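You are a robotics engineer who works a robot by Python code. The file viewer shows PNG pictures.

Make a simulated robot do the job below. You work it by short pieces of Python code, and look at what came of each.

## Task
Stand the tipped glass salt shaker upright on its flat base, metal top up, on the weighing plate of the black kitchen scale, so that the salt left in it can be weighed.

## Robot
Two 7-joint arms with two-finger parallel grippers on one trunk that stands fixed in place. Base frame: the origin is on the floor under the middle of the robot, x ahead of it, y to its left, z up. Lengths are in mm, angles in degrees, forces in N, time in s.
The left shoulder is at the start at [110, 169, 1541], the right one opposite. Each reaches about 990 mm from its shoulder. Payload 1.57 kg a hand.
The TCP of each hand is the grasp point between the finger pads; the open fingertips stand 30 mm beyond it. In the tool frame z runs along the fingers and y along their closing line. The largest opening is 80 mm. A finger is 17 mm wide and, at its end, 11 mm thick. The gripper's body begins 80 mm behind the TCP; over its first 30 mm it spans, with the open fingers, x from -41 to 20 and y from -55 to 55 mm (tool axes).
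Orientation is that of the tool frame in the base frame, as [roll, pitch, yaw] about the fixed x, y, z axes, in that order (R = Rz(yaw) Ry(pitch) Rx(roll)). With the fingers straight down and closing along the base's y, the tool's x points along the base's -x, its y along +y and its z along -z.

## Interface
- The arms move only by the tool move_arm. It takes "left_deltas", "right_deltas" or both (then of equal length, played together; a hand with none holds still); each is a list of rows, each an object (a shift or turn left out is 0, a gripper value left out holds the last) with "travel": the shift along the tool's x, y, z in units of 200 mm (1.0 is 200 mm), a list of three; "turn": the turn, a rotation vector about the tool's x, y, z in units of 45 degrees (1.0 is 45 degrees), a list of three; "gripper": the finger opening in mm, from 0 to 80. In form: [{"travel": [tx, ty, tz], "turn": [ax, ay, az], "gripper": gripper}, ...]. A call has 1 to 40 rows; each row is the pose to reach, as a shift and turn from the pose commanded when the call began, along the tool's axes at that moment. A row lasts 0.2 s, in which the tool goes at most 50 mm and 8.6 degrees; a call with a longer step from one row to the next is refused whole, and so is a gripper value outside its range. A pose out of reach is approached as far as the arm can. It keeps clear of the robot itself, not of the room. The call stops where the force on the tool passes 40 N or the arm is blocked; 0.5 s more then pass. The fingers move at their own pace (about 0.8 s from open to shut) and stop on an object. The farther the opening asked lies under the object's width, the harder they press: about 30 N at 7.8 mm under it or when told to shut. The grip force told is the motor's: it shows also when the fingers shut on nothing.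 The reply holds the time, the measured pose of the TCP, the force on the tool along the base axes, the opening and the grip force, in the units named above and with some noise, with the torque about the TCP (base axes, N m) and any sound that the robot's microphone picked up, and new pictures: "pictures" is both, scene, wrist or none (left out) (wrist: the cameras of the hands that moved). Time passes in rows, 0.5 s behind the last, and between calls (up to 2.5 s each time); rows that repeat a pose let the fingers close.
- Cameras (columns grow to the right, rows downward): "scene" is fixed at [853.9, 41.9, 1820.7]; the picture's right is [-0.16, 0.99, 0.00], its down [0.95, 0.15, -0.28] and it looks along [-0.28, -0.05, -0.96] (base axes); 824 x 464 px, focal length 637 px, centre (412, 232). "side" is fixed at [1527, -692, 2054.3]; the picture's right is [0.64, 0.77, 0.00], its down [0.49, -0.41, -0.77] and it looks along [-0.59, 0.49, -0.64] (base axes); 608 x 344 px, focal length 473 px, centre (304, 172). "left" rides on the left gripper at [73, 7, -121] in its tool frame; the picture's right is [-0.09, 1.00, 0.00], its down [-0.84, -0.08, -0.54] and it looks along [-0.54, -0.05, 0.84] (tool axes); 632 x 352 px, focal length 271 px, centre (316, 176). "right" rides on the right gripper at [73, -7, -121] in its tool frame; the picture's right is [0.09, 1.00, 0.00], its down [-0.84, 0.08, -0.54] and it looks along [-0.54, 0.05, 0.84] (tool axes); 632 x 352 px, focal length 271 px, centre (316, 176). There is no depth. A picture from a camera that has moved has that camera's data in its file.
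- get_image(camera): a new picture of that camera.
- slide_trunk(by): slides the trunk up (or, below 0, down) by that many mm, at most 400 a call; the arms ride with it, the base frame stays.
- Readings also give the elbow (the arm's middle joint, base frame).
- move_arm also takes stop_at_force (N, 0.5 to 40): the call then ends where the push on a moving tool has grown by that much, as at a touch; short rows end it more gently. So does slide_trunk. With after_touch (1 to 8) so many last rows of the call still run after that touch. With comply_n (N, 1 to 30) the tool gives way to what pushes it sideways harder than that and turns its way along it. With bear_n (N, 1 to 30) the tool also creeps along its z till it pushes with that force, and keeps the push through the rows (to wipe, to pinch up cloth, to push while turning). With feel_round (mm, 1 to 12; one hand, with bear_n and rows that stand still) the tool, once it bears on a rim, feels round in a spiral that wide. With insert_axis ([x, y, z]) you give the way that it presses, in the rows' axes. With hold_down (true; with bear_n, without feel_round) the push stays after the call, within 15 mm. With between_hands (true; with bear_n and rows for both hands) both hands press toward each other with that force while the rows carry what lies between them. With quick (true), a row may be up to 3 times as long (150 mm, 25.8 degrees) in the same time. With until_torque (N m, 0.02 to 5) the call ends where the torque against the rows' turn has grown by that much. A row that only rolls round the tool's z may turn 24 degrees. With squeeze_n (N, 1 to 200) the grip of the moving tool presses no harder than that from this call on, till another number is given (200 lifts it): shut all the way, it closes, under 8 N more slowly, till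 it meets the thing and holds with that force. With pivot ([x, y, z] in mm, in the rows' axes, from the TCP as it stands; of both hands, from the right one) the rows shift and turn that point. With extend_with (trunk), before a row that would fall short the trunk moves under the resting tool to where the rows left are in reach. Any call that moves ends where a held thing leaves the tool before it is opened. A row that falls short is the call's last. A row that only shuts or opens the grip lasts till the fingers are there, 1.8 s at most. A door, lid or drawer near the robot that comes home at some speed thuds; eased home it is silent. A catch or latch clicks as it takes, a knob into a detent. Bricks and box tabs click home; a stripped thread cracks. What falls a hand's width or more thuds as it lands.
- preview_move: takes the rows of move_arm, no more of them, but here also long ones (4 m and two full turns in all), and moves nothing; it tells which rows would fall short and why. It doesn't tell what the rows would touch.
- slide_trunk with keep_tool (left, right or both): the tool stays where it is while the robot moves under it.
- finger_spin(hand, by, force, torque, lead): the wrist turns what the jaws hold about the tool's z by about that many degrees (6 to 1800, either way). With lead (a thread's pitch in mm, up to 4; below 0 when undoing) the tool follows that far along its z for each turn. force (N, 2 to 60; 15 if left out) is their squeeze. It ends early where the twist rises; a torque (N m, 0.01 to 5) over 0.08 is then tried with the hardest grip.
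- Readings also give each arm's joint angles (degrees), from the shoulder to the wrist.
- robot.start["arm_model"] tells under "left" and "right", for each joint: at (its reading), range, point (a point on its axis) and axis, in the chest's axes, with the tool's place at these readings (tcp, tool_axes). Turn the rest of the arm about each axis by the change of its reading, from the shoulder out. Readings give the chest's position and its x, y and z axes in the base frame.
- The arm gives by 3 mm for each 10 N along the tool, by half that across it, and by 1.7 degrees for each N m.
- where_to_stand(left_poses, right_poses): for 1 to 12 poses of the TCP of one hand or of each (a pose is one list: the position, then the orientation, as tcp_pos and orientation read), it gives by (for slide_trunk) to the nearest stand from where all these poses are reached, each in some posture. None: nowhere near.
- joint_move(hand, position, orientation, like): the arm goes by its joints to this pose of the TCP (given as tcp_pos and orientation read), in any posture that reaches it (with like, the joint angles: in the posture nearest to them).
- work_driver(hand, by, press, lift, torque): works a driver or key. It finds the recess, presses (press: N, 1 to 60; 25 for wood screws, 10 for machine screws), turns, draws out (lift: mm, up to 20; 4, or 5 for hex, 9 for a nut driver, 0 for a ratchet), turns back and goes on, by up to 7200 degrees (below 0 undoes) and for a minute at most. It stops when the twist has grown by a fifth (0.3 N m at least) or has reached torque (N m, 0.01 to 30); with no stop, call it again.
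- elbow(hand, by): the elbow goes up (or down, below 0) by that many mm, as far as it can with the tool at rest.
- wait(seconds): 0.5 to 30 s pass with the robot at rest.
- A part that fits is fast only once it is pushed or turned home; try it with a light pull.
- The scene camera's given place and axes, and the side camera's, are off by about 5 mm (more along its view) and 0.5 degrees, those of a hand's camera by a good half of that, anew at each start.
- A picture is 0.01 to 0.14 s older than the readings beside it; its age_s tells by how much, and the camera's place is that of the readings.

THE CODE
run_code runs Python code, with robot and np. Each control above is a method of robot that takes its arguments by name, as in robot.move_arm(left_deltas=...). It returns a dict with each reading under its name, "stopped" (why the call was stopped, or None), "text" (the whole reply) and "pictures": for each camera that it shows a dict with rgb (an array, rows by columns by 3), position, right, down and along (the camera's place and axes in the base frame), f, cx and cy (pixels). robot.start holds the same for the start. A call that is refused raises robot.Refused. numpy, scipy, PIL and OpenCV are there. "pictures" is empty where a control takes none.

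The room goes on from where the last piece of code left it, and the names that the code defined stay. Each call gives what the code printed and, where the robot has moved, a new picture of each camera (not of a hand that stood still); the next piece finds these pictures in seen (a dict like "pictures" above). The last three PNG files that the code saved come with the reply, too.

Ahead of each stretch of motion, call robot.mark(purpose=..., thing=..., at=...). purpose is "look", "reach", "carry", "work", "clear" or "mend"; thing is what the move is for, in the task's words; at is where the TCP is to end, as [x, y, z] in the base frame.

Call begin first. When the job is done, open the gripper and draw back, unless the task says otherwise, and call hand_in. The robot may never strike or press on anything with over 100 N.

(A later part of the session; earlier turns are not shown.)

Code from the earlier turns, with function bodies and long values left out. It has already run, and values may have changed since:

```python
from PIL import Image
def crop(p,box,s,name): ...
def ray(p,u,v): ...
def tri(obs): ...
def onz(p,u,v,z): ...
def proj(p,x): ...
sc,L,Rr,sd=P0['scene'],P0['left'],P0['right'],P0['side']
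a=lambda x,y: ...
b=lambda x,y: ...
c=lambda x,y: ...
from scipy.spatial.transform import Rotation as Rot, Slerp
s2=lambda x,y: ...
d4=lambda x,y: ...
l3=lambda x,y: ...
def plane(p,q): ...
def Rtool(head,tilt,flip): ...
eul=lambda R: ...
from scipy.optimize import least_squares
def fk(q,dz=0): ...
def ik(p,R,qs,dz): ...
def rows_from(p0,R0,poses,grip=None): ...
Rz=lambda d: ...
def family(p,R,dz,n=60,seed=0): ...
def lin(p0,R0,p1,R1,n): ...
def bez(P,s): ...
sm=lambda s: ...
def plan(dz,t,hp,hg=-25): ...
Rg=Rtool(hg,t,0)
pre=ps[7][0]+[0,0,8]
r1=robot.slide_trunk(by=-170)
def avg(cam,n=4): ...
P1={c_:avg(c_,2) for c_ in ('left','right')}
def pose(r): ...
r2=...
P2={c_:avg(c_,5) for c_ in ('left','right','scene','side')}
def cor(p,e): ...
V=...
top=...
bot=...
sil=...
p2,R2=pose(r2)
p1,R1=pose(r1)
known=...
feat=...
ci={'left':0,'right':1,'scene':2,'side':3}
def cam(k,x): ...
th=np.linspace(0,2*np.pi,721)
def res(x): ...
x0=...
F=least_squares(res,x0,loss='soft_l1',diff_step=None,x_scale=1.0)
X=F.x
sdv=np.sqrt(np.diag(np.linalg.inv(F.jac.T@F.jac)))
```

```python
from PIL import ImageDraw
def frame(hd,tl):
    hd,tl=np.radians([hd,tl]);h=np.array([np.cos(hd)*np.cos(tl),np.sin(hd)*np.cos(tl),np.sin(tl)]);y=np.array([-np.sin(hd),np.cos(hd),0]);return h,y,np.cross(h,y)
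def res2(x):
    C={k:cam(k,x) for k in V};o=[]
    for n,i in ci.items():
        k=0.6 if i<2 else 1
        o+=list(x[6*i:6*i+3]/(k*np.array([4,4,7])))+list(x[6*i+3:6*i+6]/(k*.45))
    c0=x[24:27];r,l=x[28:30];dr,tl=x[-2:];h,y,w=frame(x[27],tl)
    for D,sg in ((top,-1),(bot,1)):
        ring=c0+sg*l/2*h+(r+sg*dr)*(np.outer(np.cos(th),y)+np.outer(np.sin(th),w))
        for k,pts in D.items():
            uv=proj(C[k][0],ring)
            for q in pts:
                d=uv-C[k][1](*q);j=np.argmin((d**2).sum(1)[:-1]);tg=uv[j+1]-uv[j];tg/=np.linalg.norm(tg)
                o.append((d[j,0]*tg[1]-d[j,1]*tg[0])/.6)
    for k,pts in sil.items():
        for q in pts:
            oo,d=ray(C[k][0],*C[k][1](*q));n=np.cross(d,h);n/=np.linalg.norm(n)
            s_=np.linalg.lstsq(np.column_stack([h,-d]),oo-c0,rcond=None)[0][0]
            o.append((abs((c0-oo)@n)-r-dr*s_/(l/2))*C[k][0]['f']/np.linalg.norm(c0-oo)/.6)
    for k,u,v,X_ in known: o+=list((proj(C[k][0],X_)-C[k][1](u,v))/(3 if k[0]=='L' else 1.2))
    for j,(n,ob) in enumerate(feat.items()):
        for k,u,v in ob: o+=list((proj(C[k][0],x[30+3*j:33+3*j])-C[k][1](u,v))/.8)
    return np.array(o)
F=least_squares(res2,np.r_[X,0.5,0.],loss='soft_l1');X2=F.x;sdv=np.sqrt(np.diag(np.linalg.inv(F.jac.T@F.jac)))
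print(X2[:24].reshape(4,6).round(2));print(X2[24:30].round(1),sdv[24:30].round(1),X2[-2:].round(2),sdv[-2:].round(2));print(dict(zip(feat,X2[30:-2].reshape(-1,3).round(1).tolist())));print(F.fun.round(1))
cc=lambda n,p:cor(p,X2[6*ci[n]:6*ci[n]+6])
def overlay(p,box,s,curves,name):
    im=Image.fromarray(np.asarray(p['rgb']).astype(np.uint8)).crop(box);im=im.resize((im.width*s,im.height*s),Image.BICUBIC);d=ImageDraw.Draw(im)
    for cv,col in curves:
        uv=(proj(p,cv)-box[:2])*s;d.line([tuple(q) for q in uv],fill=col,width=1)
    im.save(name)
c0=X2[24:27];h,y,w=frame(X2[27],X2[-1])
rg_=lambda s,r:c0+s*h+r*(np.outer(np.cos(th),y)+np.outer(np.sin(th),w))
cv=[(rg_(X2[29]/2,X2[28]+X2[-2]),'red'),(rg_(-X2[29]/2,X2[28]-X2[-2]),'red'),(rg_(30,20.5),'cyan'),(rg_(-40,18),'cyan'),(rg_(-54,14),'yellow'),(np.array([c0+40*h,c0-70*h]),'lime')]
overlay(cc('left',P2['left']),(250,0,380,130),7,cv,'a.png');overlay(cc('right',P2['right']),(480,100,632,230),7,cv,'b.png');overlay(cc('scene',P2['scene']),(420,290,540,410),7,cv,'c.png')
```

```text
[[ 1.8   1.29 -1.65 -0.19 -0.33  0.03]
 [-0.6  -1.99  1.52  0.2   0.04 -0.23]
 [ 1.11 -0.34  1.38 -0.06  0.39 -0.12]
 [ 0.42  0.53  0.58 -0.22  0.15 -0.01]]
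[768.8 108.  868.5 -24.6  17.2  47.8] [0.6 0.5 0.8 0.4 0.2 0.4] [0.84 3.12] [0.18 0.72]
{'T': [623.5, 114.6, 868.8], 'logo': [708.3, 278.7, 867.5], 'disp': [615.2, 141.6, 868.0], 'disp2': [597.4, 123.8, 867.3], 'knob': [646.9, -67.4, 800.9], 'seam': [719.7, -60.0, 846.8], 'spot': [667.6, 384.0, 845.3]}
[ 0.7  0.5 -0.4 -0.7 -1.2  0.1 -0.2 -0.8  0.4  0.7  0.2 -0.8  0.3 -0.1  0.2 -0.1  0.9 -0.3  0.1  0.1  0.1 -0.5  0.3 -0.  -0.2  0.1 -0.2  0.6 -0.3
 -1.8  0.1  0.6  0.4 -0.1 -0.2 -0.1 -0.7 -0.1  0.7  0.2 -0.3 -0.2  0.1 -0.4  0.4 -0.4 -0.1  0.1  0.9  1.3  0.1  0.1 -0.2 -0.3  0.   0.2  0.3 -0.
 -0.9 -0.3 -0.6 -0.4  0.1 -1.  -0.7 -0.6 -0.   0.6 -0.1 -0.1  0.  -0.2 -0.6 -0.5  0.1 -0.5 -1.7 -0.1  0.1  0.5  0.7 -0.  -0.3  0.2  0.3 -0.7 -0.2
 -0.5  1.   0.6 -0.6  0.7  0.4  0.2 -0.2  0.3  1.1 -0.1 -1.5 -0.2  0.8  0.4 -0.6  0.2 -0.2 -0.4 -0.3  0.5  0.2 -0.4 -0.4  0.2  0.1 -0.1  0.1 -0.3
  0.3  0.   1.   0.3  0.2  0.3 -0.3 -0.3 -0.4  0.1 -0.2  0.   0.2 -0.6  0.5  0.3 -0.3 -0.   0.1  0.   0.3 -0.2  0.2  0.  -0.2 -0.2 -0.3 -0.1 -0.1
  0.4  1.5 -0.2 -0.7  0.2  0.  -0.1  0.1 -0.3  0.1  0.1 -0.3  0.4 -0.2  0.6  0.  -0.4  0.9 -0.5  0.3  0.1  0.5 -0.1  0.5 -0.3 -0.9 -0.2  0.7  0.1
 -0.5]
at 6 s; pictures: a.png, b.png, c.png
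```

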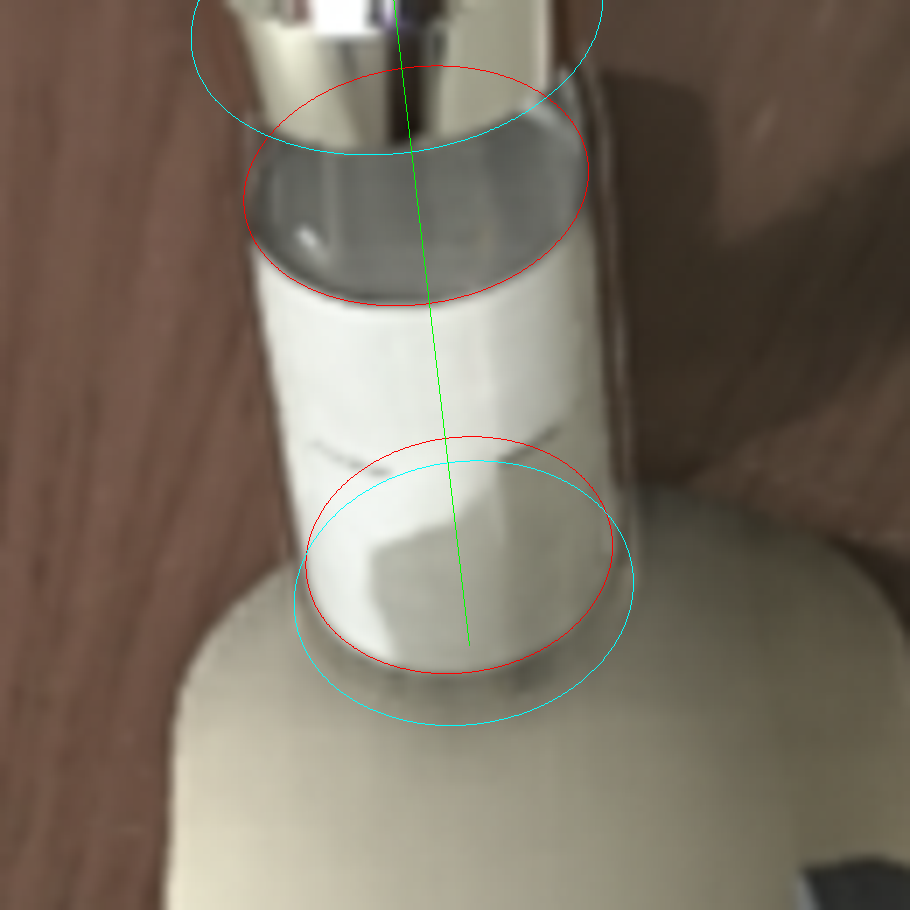

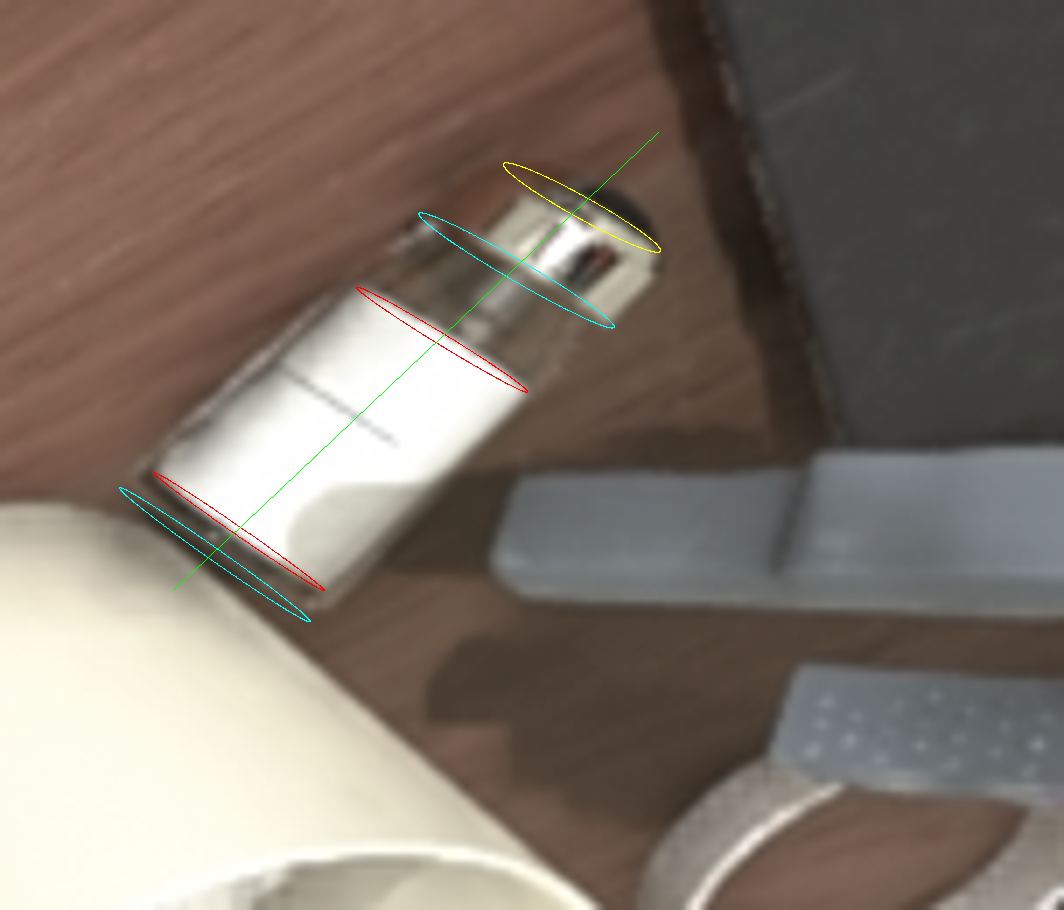

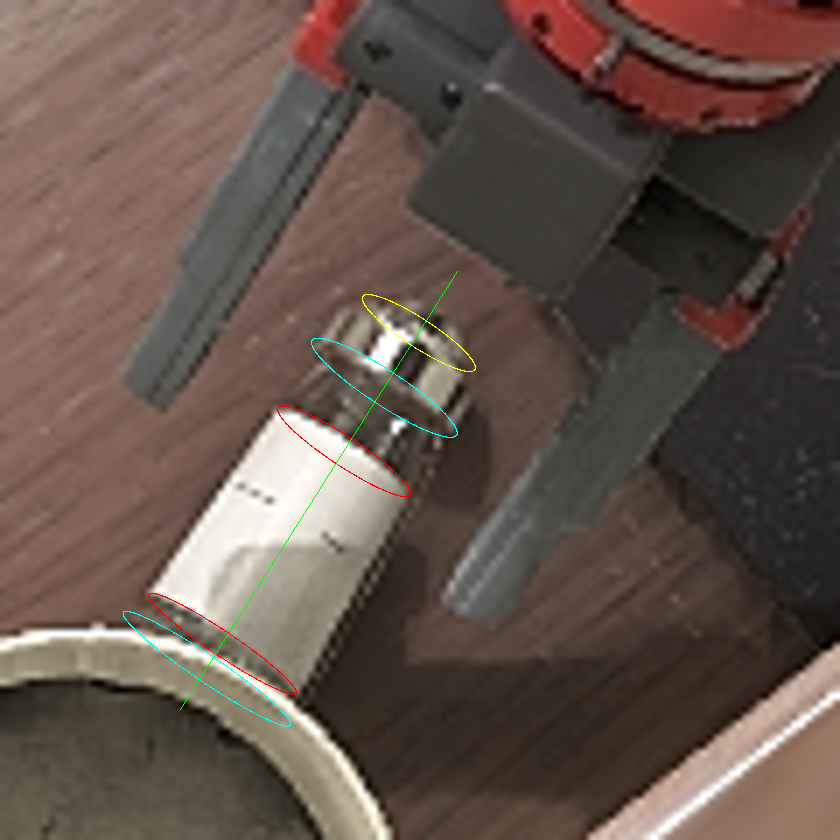

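```python
hg=-24.6;tl=2.4;t=36
h,y,w=frame(hg,tl);hh=frame(hg,0)[0]
Cg=c0-5*h;Rcmd=Rg.copy();pcmd=pre.copy()
Rg2=Rtool(hg,t,0);g=Cg-17*Rg2[:,2]
base_t=Rg2.T@(c0+29.5*h-g);ax_t=Rg2.T@(-h)
L1c=cc('left',P1['left']);scc=cc('scene',sc)
cor_=[onz(scc,908/2,540/2,867.5),onz(scc,1080/2,425/2,867.5),onz(L1c,150+376/4,210/4,867.5),onz(L1c,150+860/4,600/4,867.5),onz(L1c,150+1235/4,243/4,867.5)]
print(cor_,(cor_[1]+cor_[3])/2,(cor_[2]+cor_[4])/2)
def carry(hp,B,n=16,hov=18):
    Rp=Rtool(hp,90-(t-tl)-2*tl,1)
    Rp=Rot.align_vectors([[0,0,1]],[Rp@ax_t])[0].as_matrix()@Rp
    pp=np.array(B)-Rp@base_t;sl=Slerp([0,1],Rot.from_matrix([Rg2,Rp]))
    D=[]
    for u in np.linspace(0,1,n+1)[1:]:
        s=0.5*u+0.5*sm(u);k=np.clip((u-.1)/.9,0,1)
        D.append((bez([g,g+[0,0,75]-25*hh,pp+[20,-20,60],pp+[0,0,hov]],s),sl(0.4*k+0.6*sm(k)).as_matrix()))
    return D,pp,Rp
B=[652,224,867.5]
dn=[(bez([pre,(pre+g)/2-2*hh,g],s),Rg2) for s in sm(np.linspace(0,1,8)[1:])]
for hp in (70,80,90,-70):
    D,pp,Rp=carry(hp,B,20)
    E=[(pp,Rp),(pp-50*Rp[:,2]+[0,0,10],Rp),(pp-90*Rp[:,2]+[0,0,50],Rp)]
    print(hp,pp.round(1),eul(Rp).round(1),robot.preview_move(left_deltas=rows_from(pcmd,Rcmd,dn+D+E))['text'])
D,pp,Rp=carry(80,B,20)
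for p,R in D:
    bb=p+R@base_t;aa=R@ax_t
    print(p.round(),'base',bb.round(),'low',round(bb[2]-20.5*np.sqrt(max(0,1-aa[2]**2))),'az',aa[2].round(2),'cam',(p+R@[73,7,-121]).round(),'wrist',(p-215*R[:,2]).round())
```

```text
[array([624.3,  78. , 867.5]), array([510.7, 198.6, 867.5]), array([628.6,  80.5, 867.5]), array([781.3, 232.9, 867.5]), array([664. , 351.6, 867.5])] [646.   215.75 867.5 ] [646.3  216.05 867.5 ]
70 [647.2 210.7 911.4] [180.  -56.4  70. ] every row is in reach
80 [649.5 210.1 911.4] [180.  -56.4  80. ] every row is in reach
90 [652.  209.8 911.4] [180.  -56.4  90. ] every row is in reach
-70 [647.2 237.3 911.4] [180.  -56.4 -70. ] every row is in reach
[753. 115. 888.] base [794.  97. 876.] low 856 az -0.04 cam [638. 176. 943.] wrist [ 638.  168. 1062.]
[750. 117. 896.] base [791.  98. 883.] low 863 az -0.04 cam [635. 177. 951.] wrist [ 635.  170. 1070.]
[747. 119. 904.] base [786. 100. 890.] low 869 az -0.0 cam [634. 181. 964.] wrist [ 637.  168. 1082.]
[742. 122. 912.] base [781. 103. 896.] low 875 az 0.05 cam [634. 184. 979.] wrist [ 640.  165. 1096.]
[737. 127. 920.] base [774. 106. 901.] low 881 az 0.11 cam [634. 188. 995.] wrist [ 643.  160. 1111.]
[731. 132. 928.] base [766. 111. 906.] low 886 az 0.19 cam [ 635.  192. 1012.] wrist [ 647.  154. 1125.]
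[724. 137. 935.] base [757. 117. 909.] low 890 az 0.28 cam [ 636.  196. 1029.] wrist [ 650.  147. 1137.]
[717. 144. 941.] base [747. 124. 912.] low 893 az 0.38 cam [ 637.  198. 1045.] wrist [ 654.  138. 1147.]
[709. 151. 946.] base [736. 133. 913.] low 895 az 0.47 cam [ 639.  199. 1059.] wrist [ 656.  128. 1153.]
[701. 159. 950.] base [725. 142. 914.] low 897 az 0.57 cam [ 641.  198. 1071.] wrist [ 658.  116. 1156.]
[693. 166. 952.] base [714. 152. 913.] low 898 az 0.66 cam [ 643.  196. 1080.] wrist [ 658.  104. 1155.]
[686. 174. 953.] base [703. 163. 911.] low 898 az 0.75 cam [ 644.  193. 1087.] wrist [ 656.   92. 1150.]
[679. 181. 952.] base [693. 173. 909.] low 897 az 0.82 cam [ 646.  188. 1090.] wrist [ 654.   81. 1141.]
[672. 187. 951.] base [684. 183. 906.] low 896 az 0.88 cam [ 647.  182. 1090.] wrist [ 650.   70. 1129.]
[666. 193. 948.] base [675. 193. 903.] low 895 az 0.93 cam [ 647.  176. 1087.] wrist [ 645.   60. 1116.]
[661. 198. 945.] base [668. 202. 899.] low 893 az 0.96 cam [ 648.  169. 1083.] wrist [ 639.   52. 1101.]
[657. 202. 941.] base [662. 209. 895.] low 892 az 0.98 cam [ 648.  163. 1076.] wrist [ 633.   45. 1086.]
[654. 206. 937.] base [658. 215. 892.] low 890 az 0.99 cam [ 647.  158. 1070.] wrist [ 627.   40. 1071.]
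[651. 208. 933.] base [654. 220. 888.] low 888 az 1.0 cam [ 647.  153. 1063.] wrist [ 622.   36. 1058.]
[650. 210. 929.] base [652. 224. 886.] low 886 az 1.0 cam [ 646.  149. 1057.] wrist [ 618.   34. 1048.]
at 6 s; pictures: scene, side
```

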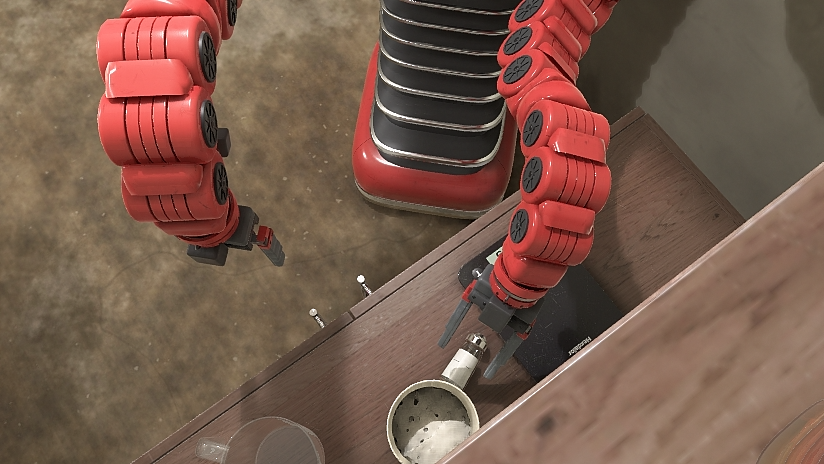

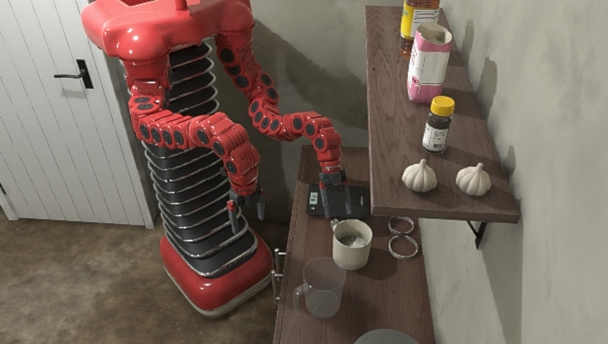

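```python
robot.mark(purpose='reach',thing='glass salt shaker',at=[float(x) for x in g])
dn=[(bez([p2,(p2+g)/2-2*hh,g],s),Rg2) for s in sm(np.linspace(0,1,9)[1:])]
r3=robot.move_arm(left_deltas=rows_from(p2,R2,dn,np.linspace(62,56,8)));print(r3['text'],g)
p3,R3=pose(r3)
if r3['stopped'] is None and np.linalg.norm(p3-g)<3.5 and np.linalg.norm(r3['left_contact_force'])<3:
    r4=robot.move_arm(left_deltas=[{'gripper':28}],squeeze_n=25);print(r4['text'])
```

```text
t: 8.0
left_tcp_pos: [754.4, 114.7, 881.8]
left_orientation: [-179.8, 36.1, 155.3]
left_contact_force: [0.5, 0.3, 0.5]
left_moment: [-0.02, -0.01, -0.01]
left_finger_gap: 56.1
left_gripper_force: 0.1
left_joint angles: [35.4, 13.4, -27.1, 14.8, -21.0, -26.1, -32.8]
left_elbow: [424.5, 159.9, 1056.3]
right_tcp_pos: [687.4, -191.9, 1072.2]
right_orientation: [179.9, -0.1, 180.0]
right_contact_force: [-0.3, -0.2, 0.6]
right_moment: [0.0, 0.04, 0.0]
right_finger_gap: 79.8
right_gripper_force: 0.1
right_joint angles: [37.6, 33.4, -23.1, 5.3, 8.4, -39.3, 12.0]
right_elbow: [494.0, -231.5, 1294.5]
left joints allow a turn about the tool's z of: [150.0, -200.0]
trunk travel left (down, up): [-685.0, 205.0]
chest position: [4.9, -1.0, 1284.4]
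chest axes: [[1.0, 0.0, -0.0034], [0.0, 1.0, 0.0002], [0.0034, -0.0002, 1.0]] [755.14685889 114.25100704 882.0705385 ]
t: 9.6
left_tcp_pos: [754.7, 114.6, 881.9]
left_orientation: [-179.7, 35.8, 155.5]
left_contact_force: [-0.4, -0.1, -0.1]
left_mean force: [0.31, -0.3, 0.03]
left_moment: [-0.04, 0.0, 0.01]
left_finger_gap: 38.3
left_gripper_force: 24.3
left_joint angles: [35.4, 13.5, -27.0, 14.7, -20.9, -26.2, -32.4]
left_elbow: [427.2, 158.8, 1057.6]
right_tcp_pos: [687.9, -192.1, 1072.6]
right_orientation: [179.9, -0.1, 180.0]
right_contact_force: [1.0, -0.6, -0.3]
right_mean force: [0.08, -0.01, -0.01]
right_moment: [-0.01, -0.01, 0.0]
right_finger_gap: 79.8
right_gripper_force: 0.0
right_joint angles: [37.6, 33.4, -23.1, 5.3, 8.4, -39.3, 12.0]
right_elbow: [494.0, -231.5, 1294.5]
left joints allow a turn about the tool's z of: [150.0, -200.0]
trunk travel left (down, up): [-685.0, 205.0]
chest position: [5.1, -0.9, 1284.4]
chest axes: [[1.0, 0.0, -0.0035], [0.0, 1.0, 0.0002], [0.0035, -0.0002, 1.0]]
at 10 s; pictures: scene, left, side
```

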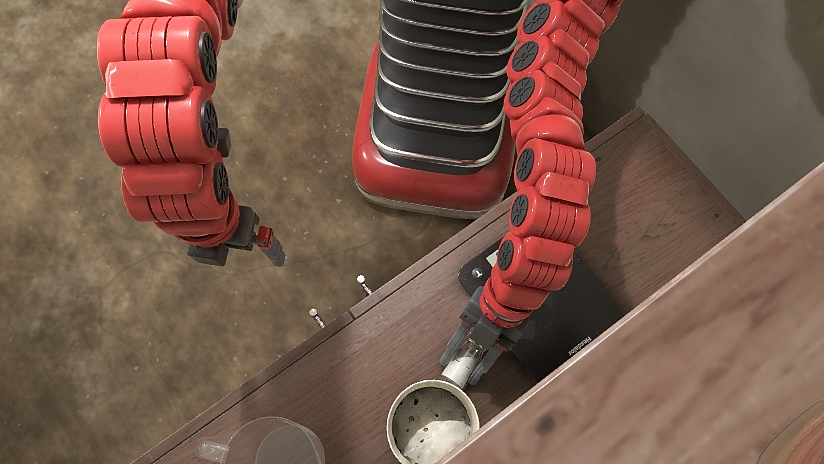

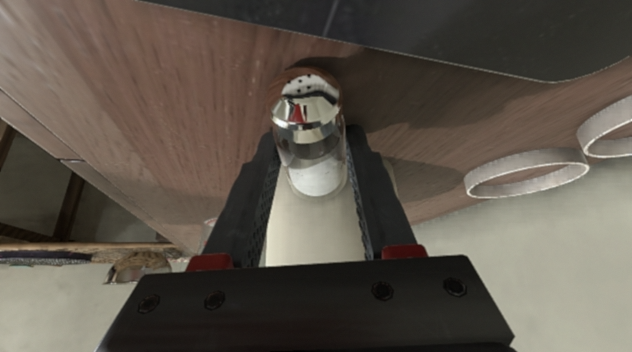

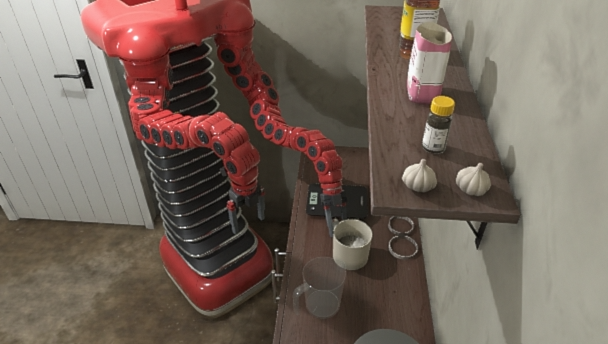

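```python
P4={c_:avg(c_,4) for c_ in ('left','right')}
p4,R4=pose(r4)
D,pp,Rp=carry(78,B,22,hov=15)
rows=rows_from(p4,R4,D)
pv=robot.preview_move(left_deltas=rows);print(pv['text'])
if 'every row' in pv['text']:
    robot.mark(purpose='carry',thing='glass salt shaker',at=[float(x) for x in pp])
    r5=robot.move_arm(left_deltas=rows);print(r5['text'],pp,eul(Rp))
```

```text
every row is in reach
t: 15.1
left_tcp_pos: [649.1, 210.8, 928.6]
left_orientation: [179.2, -56.4, 78.6]
left_contact_force: [0.0, -0.3, -1.2]
left_moment: [-0.03, -0.01, -0.02]
left_finger_gap: 38.3
left_gripper_force: 23.8
left_joint angles: [16.7, 15.1, -28.3, 10.3, -94.3, -34.8, -92.2]
left_elbow: [409.4, 38.9, 1062.9]
right_tcp_pos: [687.8, -192.5, 1072.6]
right_orientation: [179.9, -0.1, 180.0]
right_contact_force: [0.2, -0.2, -0.2]
right_moment: [0.01, 0.01, 0.02]
right_finger_gap: 79.8
right_gripper_force: 0.1
right_joint angles: [37.6, 33.4, -23.0, 5.3, 8.4, -39.3, 12.0]
right_elbow: [494.0, -231.5, 1294.5]
left joints allow a turn about the tool's z of: [100.0, -270.0]
trunk travel left (down, up): [-685.0, 205.0]
chest position: [4.3, -2.0, 1284.7]
chest axes: [[1.0, 0.0, -0.0034], [0.0, 1.0, 0.0005], [0.0034, -0.0005, 1.0]] [649.05604092 210.14976148 911.40765634] [-180.   -56.4   78. ]
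at 15 s; pictures: scene, left, side
```

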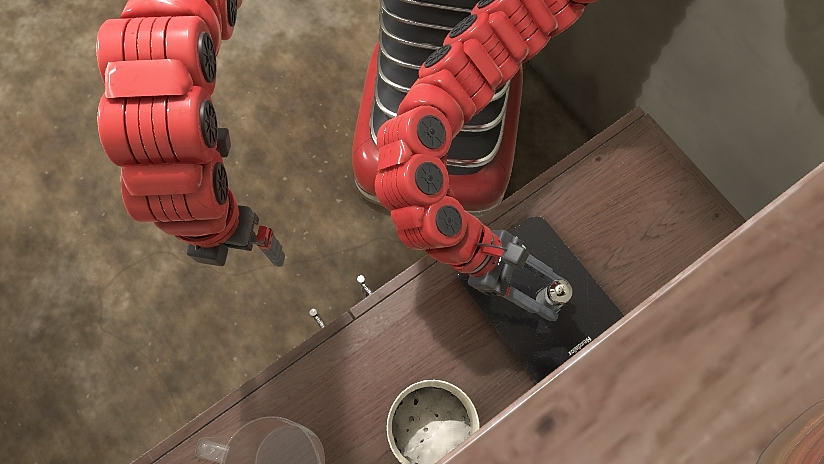

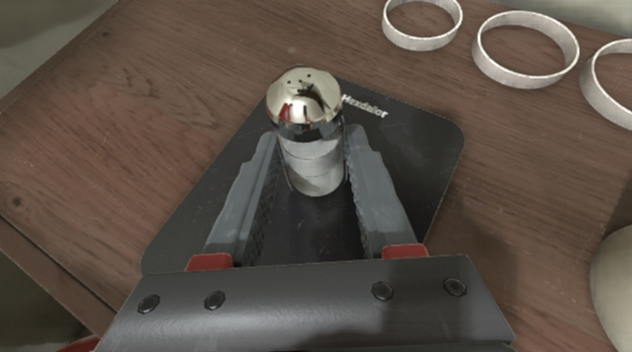

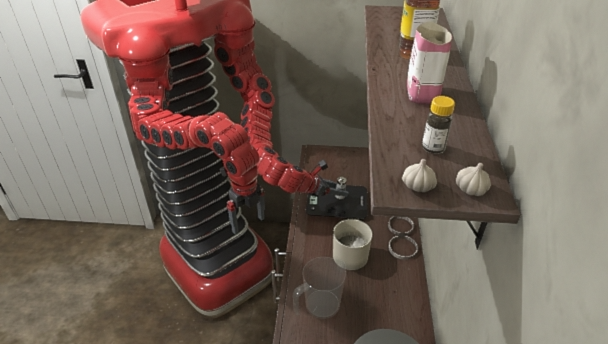

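```python
P5={c_:avg(c_,4) for c_ in ('left','scene','side')}
p5,R5=pose(r5)
def model(bb,aa):
    u=np.cross(aa,[0.3,1,0.1]);u/=np.linalg.norm(u);v=np.cross(aa,u)
    f=lambda s,r:bb+s*np.array(aa)+r*(np.outer(np.cos(th),u)+np.outer(np.sin(th),v))
    return [(f(5.6,18),'red'),(f(53.4,16.4),'red'),(f(0,20.5),'cyan'),(f(71,15),'yellow'),(f(88,3),'lime')]
print(R5@ax_t,p5+R5@base_t)
overlay(cc('left',P4['left']),(240,50,390,220),5,model(p4+R4@base_t,R4@ax_t),'a.png')
overlay(cc('left',P5['left']),(240,50,390,220),5,model(p5+R5@base_t,R5@ax_t),'b.png')
A_,B_=Image.open('a.png'),Image.open('b.png');im=Image.new('RGB',(1500,850));im.paste(A_,(0,0));im.paste(B_,(750,0));im.save('a.png')
overlay(cc('side',P5['side']),(295,160,380,230),10,model(p5+R5@base_t,R5@ax_t),'b.png')
overlay(cc('scene',P5['scene']),(500,245,610,345),8,model(p5+R5@base_t,R5@ax_t),'c.png')
```

```text
[-0.00756524  0.00157125  0.99997015] [652.39216308 224.57783101 884.69429055]
at 15 s; pictures: a.png, b.png, c.png
```

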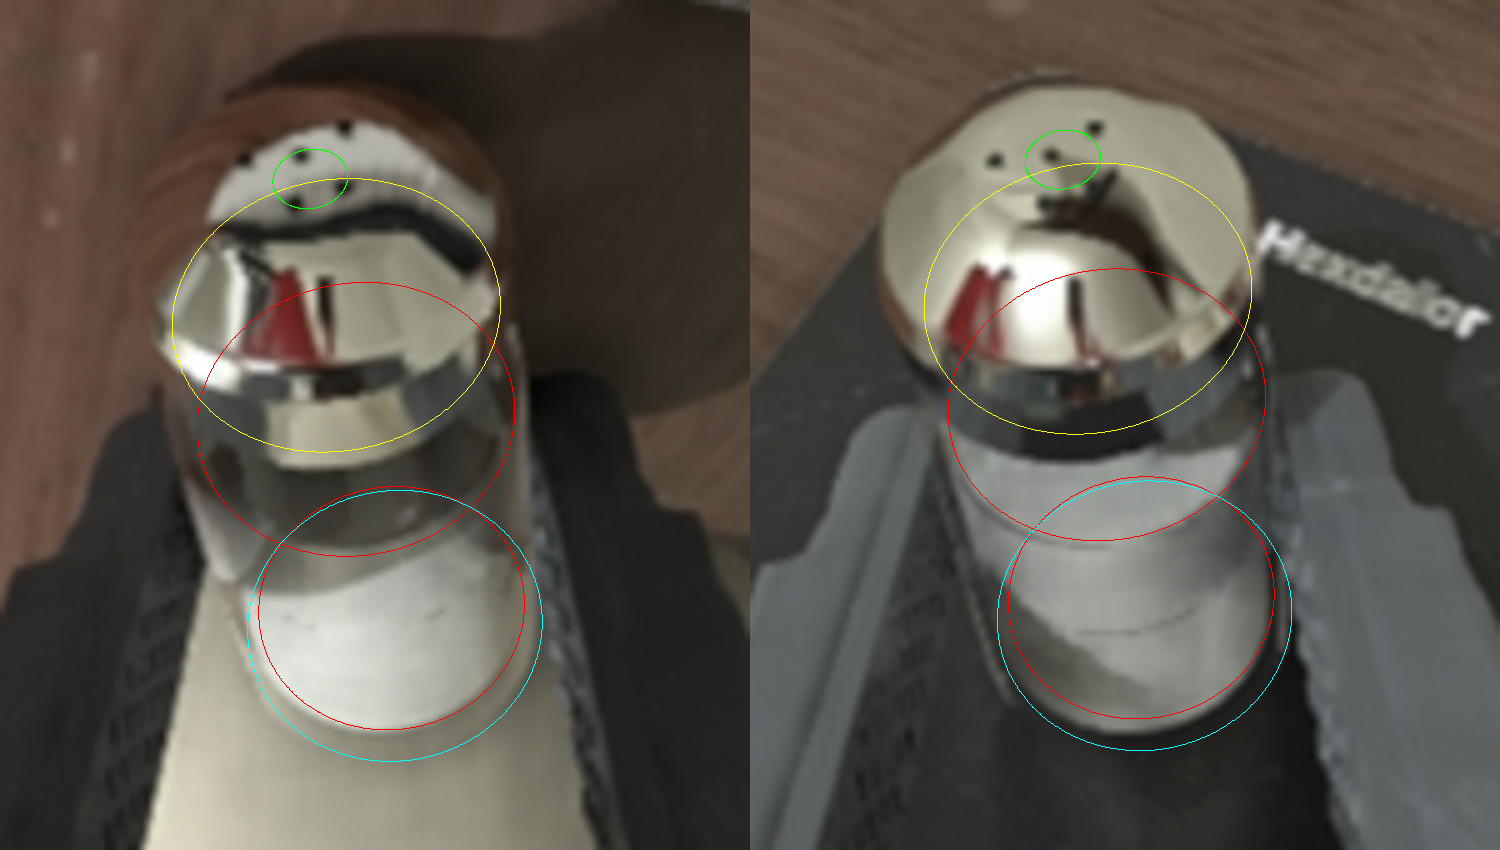

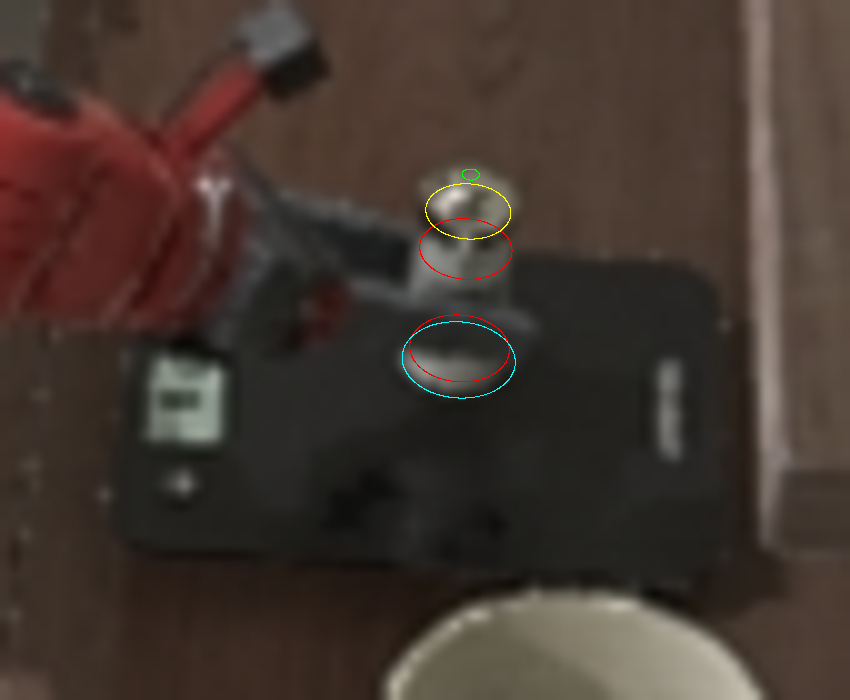

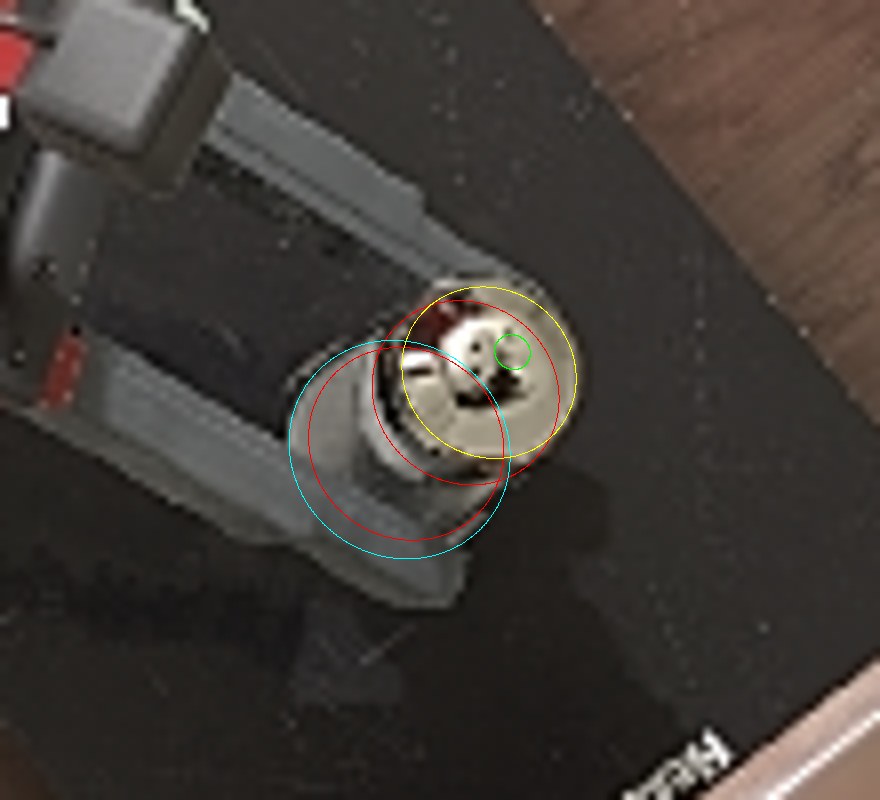

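```python
ds=[4,8,11,13,14.5,15.5,16.5,17.5,18.5,19.5,20.5,21.5,22.5,23.5]
sl=Slerp([0,1],Rot.from_matrix([R5,Rp]))
robot.mark(purpose='carry',thing='glass salt shaker',at=[float(x) for x in pp])
r6=robot.move_arm(left_deltas=rows_from(p5,R5,[(p5-[0,0,d],sl(min(1,d/11)).as_matrix()) for d in ds]),stop_at_force=2.5);print(r6['text'])
crop(avg('scene',2),(450,205,640,385),5,'a.png')
```

```text
t: 17.9
left_tcp_pos: [648.8, 211.0, 910.4]
left_orientation: [-179.8, -56.3, 77.8]
left_contact_force: [-0.6, -0.5, 1.5]
left_moment: [0.02, -0.01, 0.01]
left_finger_gap: 38.3
left_gripper_force: 23.7
left_joint angles: [16.3, 15.2, -27.2, 9.6, -91.9, -34.5, -89.7]
left_elbow: [409.1, 44.3, 1054.4]
right_tcp_pos: [687.7, -192.6, 1072.6]
right_orientation: [179.9, -0.1, 180.0]
right_contact_force: [-0.5, -0.8, -0.6]
right_moment: [0.0, 0.0, -0.02]
right_finger_gap: 79.8
right_gripper_force: 0.0
right_joint angles: [37.5, 33.4, -23.0, 5.3, 8.4, -39.3, 12.0]
right_elbow: [494.0, -231.5, 1294.5]
left joints allow a turn about the tool's z of: [120.0, -270.0]
trunk travel left (down, up): [-684.0, 206.0]
chest position: [4.0, -2.2, 1284.7]
chest axes: [[1.0, 0.0, -0.0032], [0.0, 1.0, 0.0006], [0.0032, -0.0006, 1.0]]
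stopped in row 11 (left hand): the force on the tool changed by as much as was asked; the commanded pose now lies on the row's line, as far along as the tool got
at 18 s; pictures: scene, left, side, a.png
```

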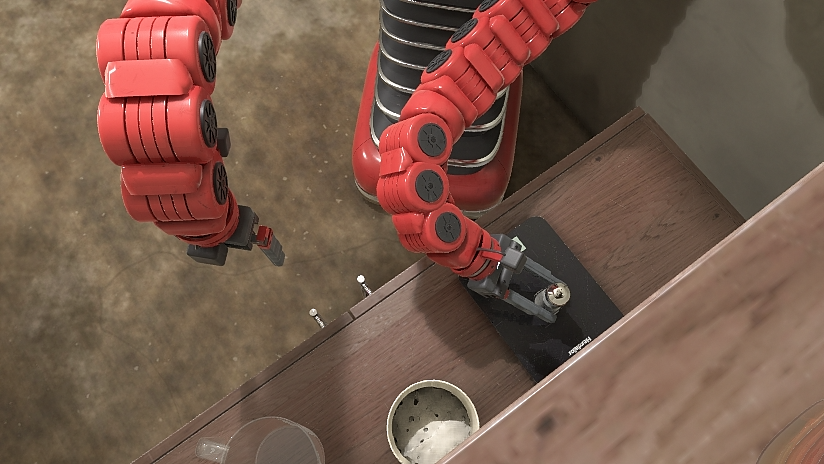

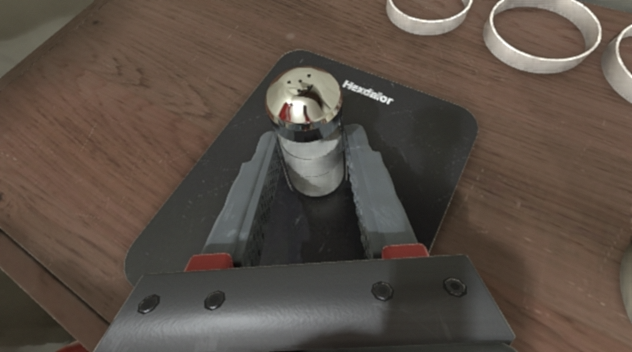

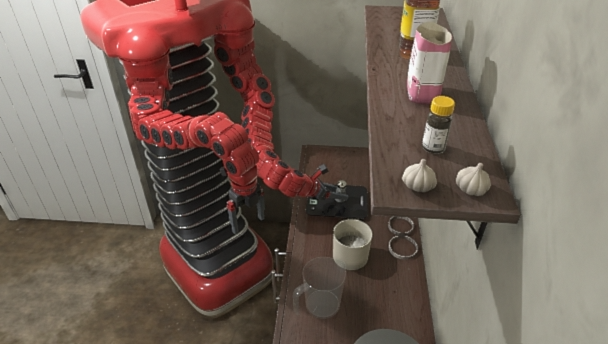

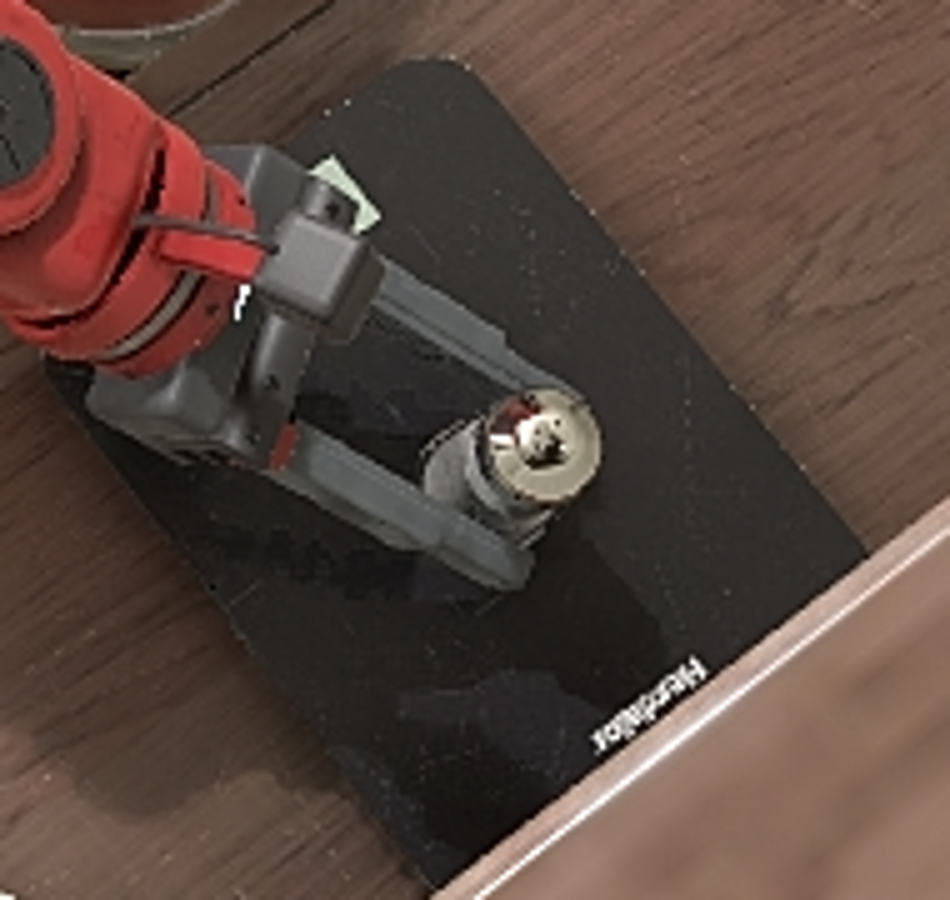

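```python
p6,R6=pose(r6);hz=R6[:,2]*[1,1,0];hz/=np.linalg.norm(hz)
ok=None
for back,up,hd,ti in [(60,125,78,56.4),(60,125,72,62),(60,110,68,62),(60,95,70,60)]:
    e=p6-back*hz+[0,0,up];sl=Slerp([0,1],Rot.from_matrix([R6,Rtool(hd,ti,1)]))
    E=[(bez([p6,p6-48*hz+[0,0,42],e],s),sl(sm((s-.3)/.7)).as_matrix()) for s in sm(np.linspace(0,1,10)[1:])]
    rows=rows_from(p6,R6,E)
    pv=robot.preview_move(left_deltas=rows);print(back,up,hd,pv['text'])
    if 'every row' in pv['text']: ok=rows;break
if ok:
    robot.mark(purpose='clear',thing='glass salt shaker',at=[float(x) for x in e])
    r7=robot.move_arm(left_deltas=[{'gripper':72}]);print(r7['left_finger_gap'],r7['stopped'])
    if r7['left_finger_gap']>65:
        r8=robot.move_arm(left_deltas=ok);print(r8['text'])
        crop(avg('scene',3),(450,205,640,385),5,'a.png');crop(avg('side',3),(285,140,400,280),7,'b.png')
```

```text
60 125 78 every row is in reach
72.7 None
t: 25.2
left_tcp_pos: [635.9, 151.0, 1034.1]
left_orientation: [179.9, -56.7, 78.0]
left_contact_force: [-0.9, 0.5, -0.8]
left_moment: [0.02, 0.0, -0.01]
left_finger_gap: 72.7
left_gripper_force: 0.0
left_joint angles: [-81.0, 24.1, 34.7, 4.5, -40.7, -33.0, -97.0]
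left_elbow: [391.9, -39.3, 1166.2]
right_tcp_pos: [686.5, -192.8, 1072.0]
right_orientation: [179.9, -0.1, 180.0]
right_contact_force: [1.0, 0.0, 0.2]
right_moment: [-0.01, -0.02, -0.02]
right_finger_gap: 79.8
right_gripper_force: 0.1
right_joint angles: [37.4, 33.2, -23.0, 5.4, 8.0, -39.4, 11.8]
right_elbow: [494.5, -229.7, 1296.0]
left joints allow a turn about the tool's z of: [100.0, -270.0]
trunk travel left (down, up): [-684.0, 206.0]
chest position: [3.1, -1.0, 1286.2]
chest axes: [[1.0, 0.0, -0.0032], [0.0, 1.0, 0.001], [0.0032, -0.001, 1.0]]
at 25 s; pictures: scene, left, side, a.png, b.png
```

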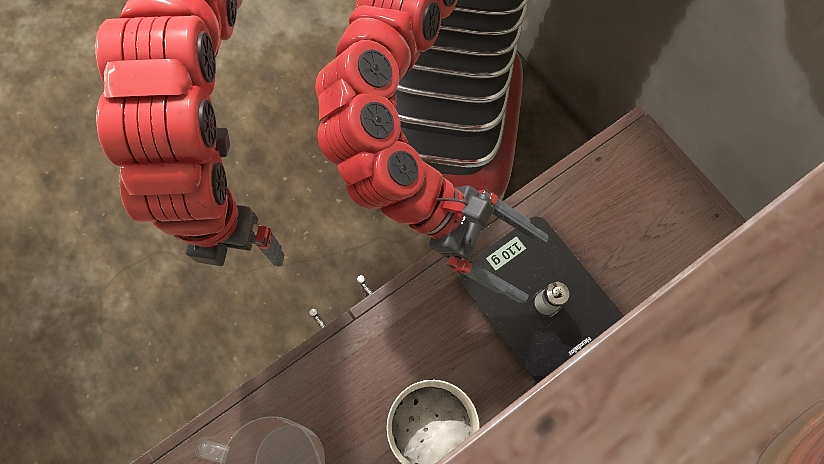

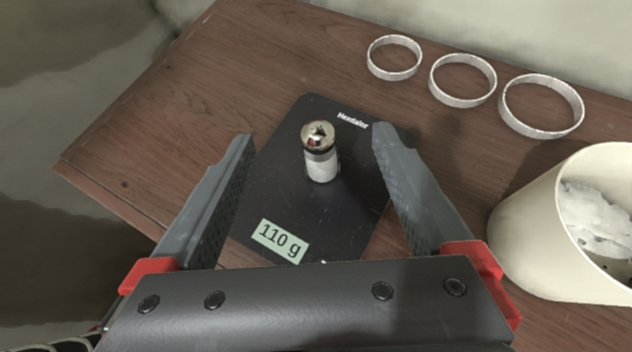

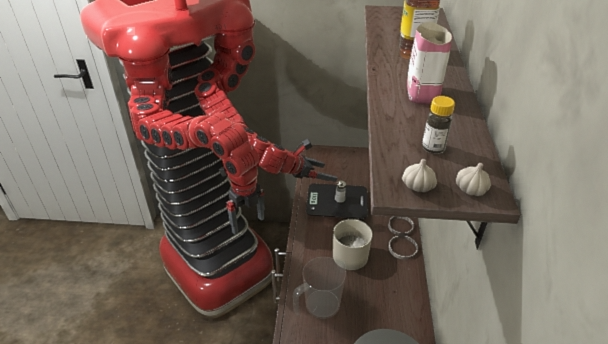

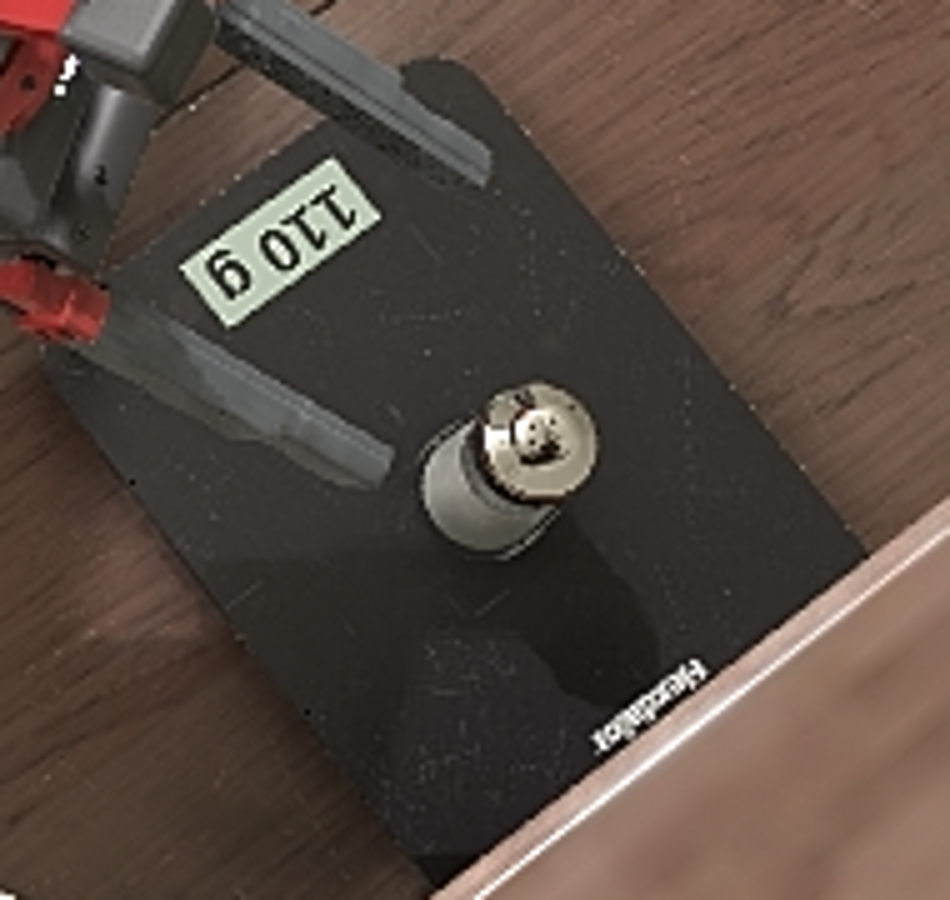

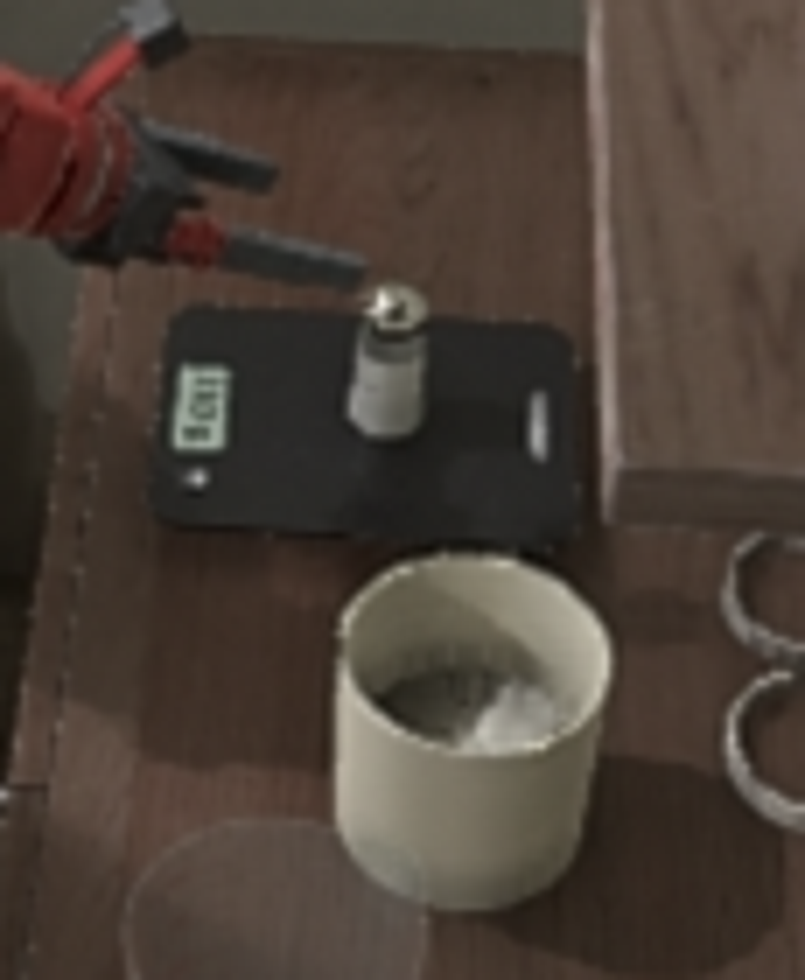

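Request:
hand_in()

```text
Handed in.
```

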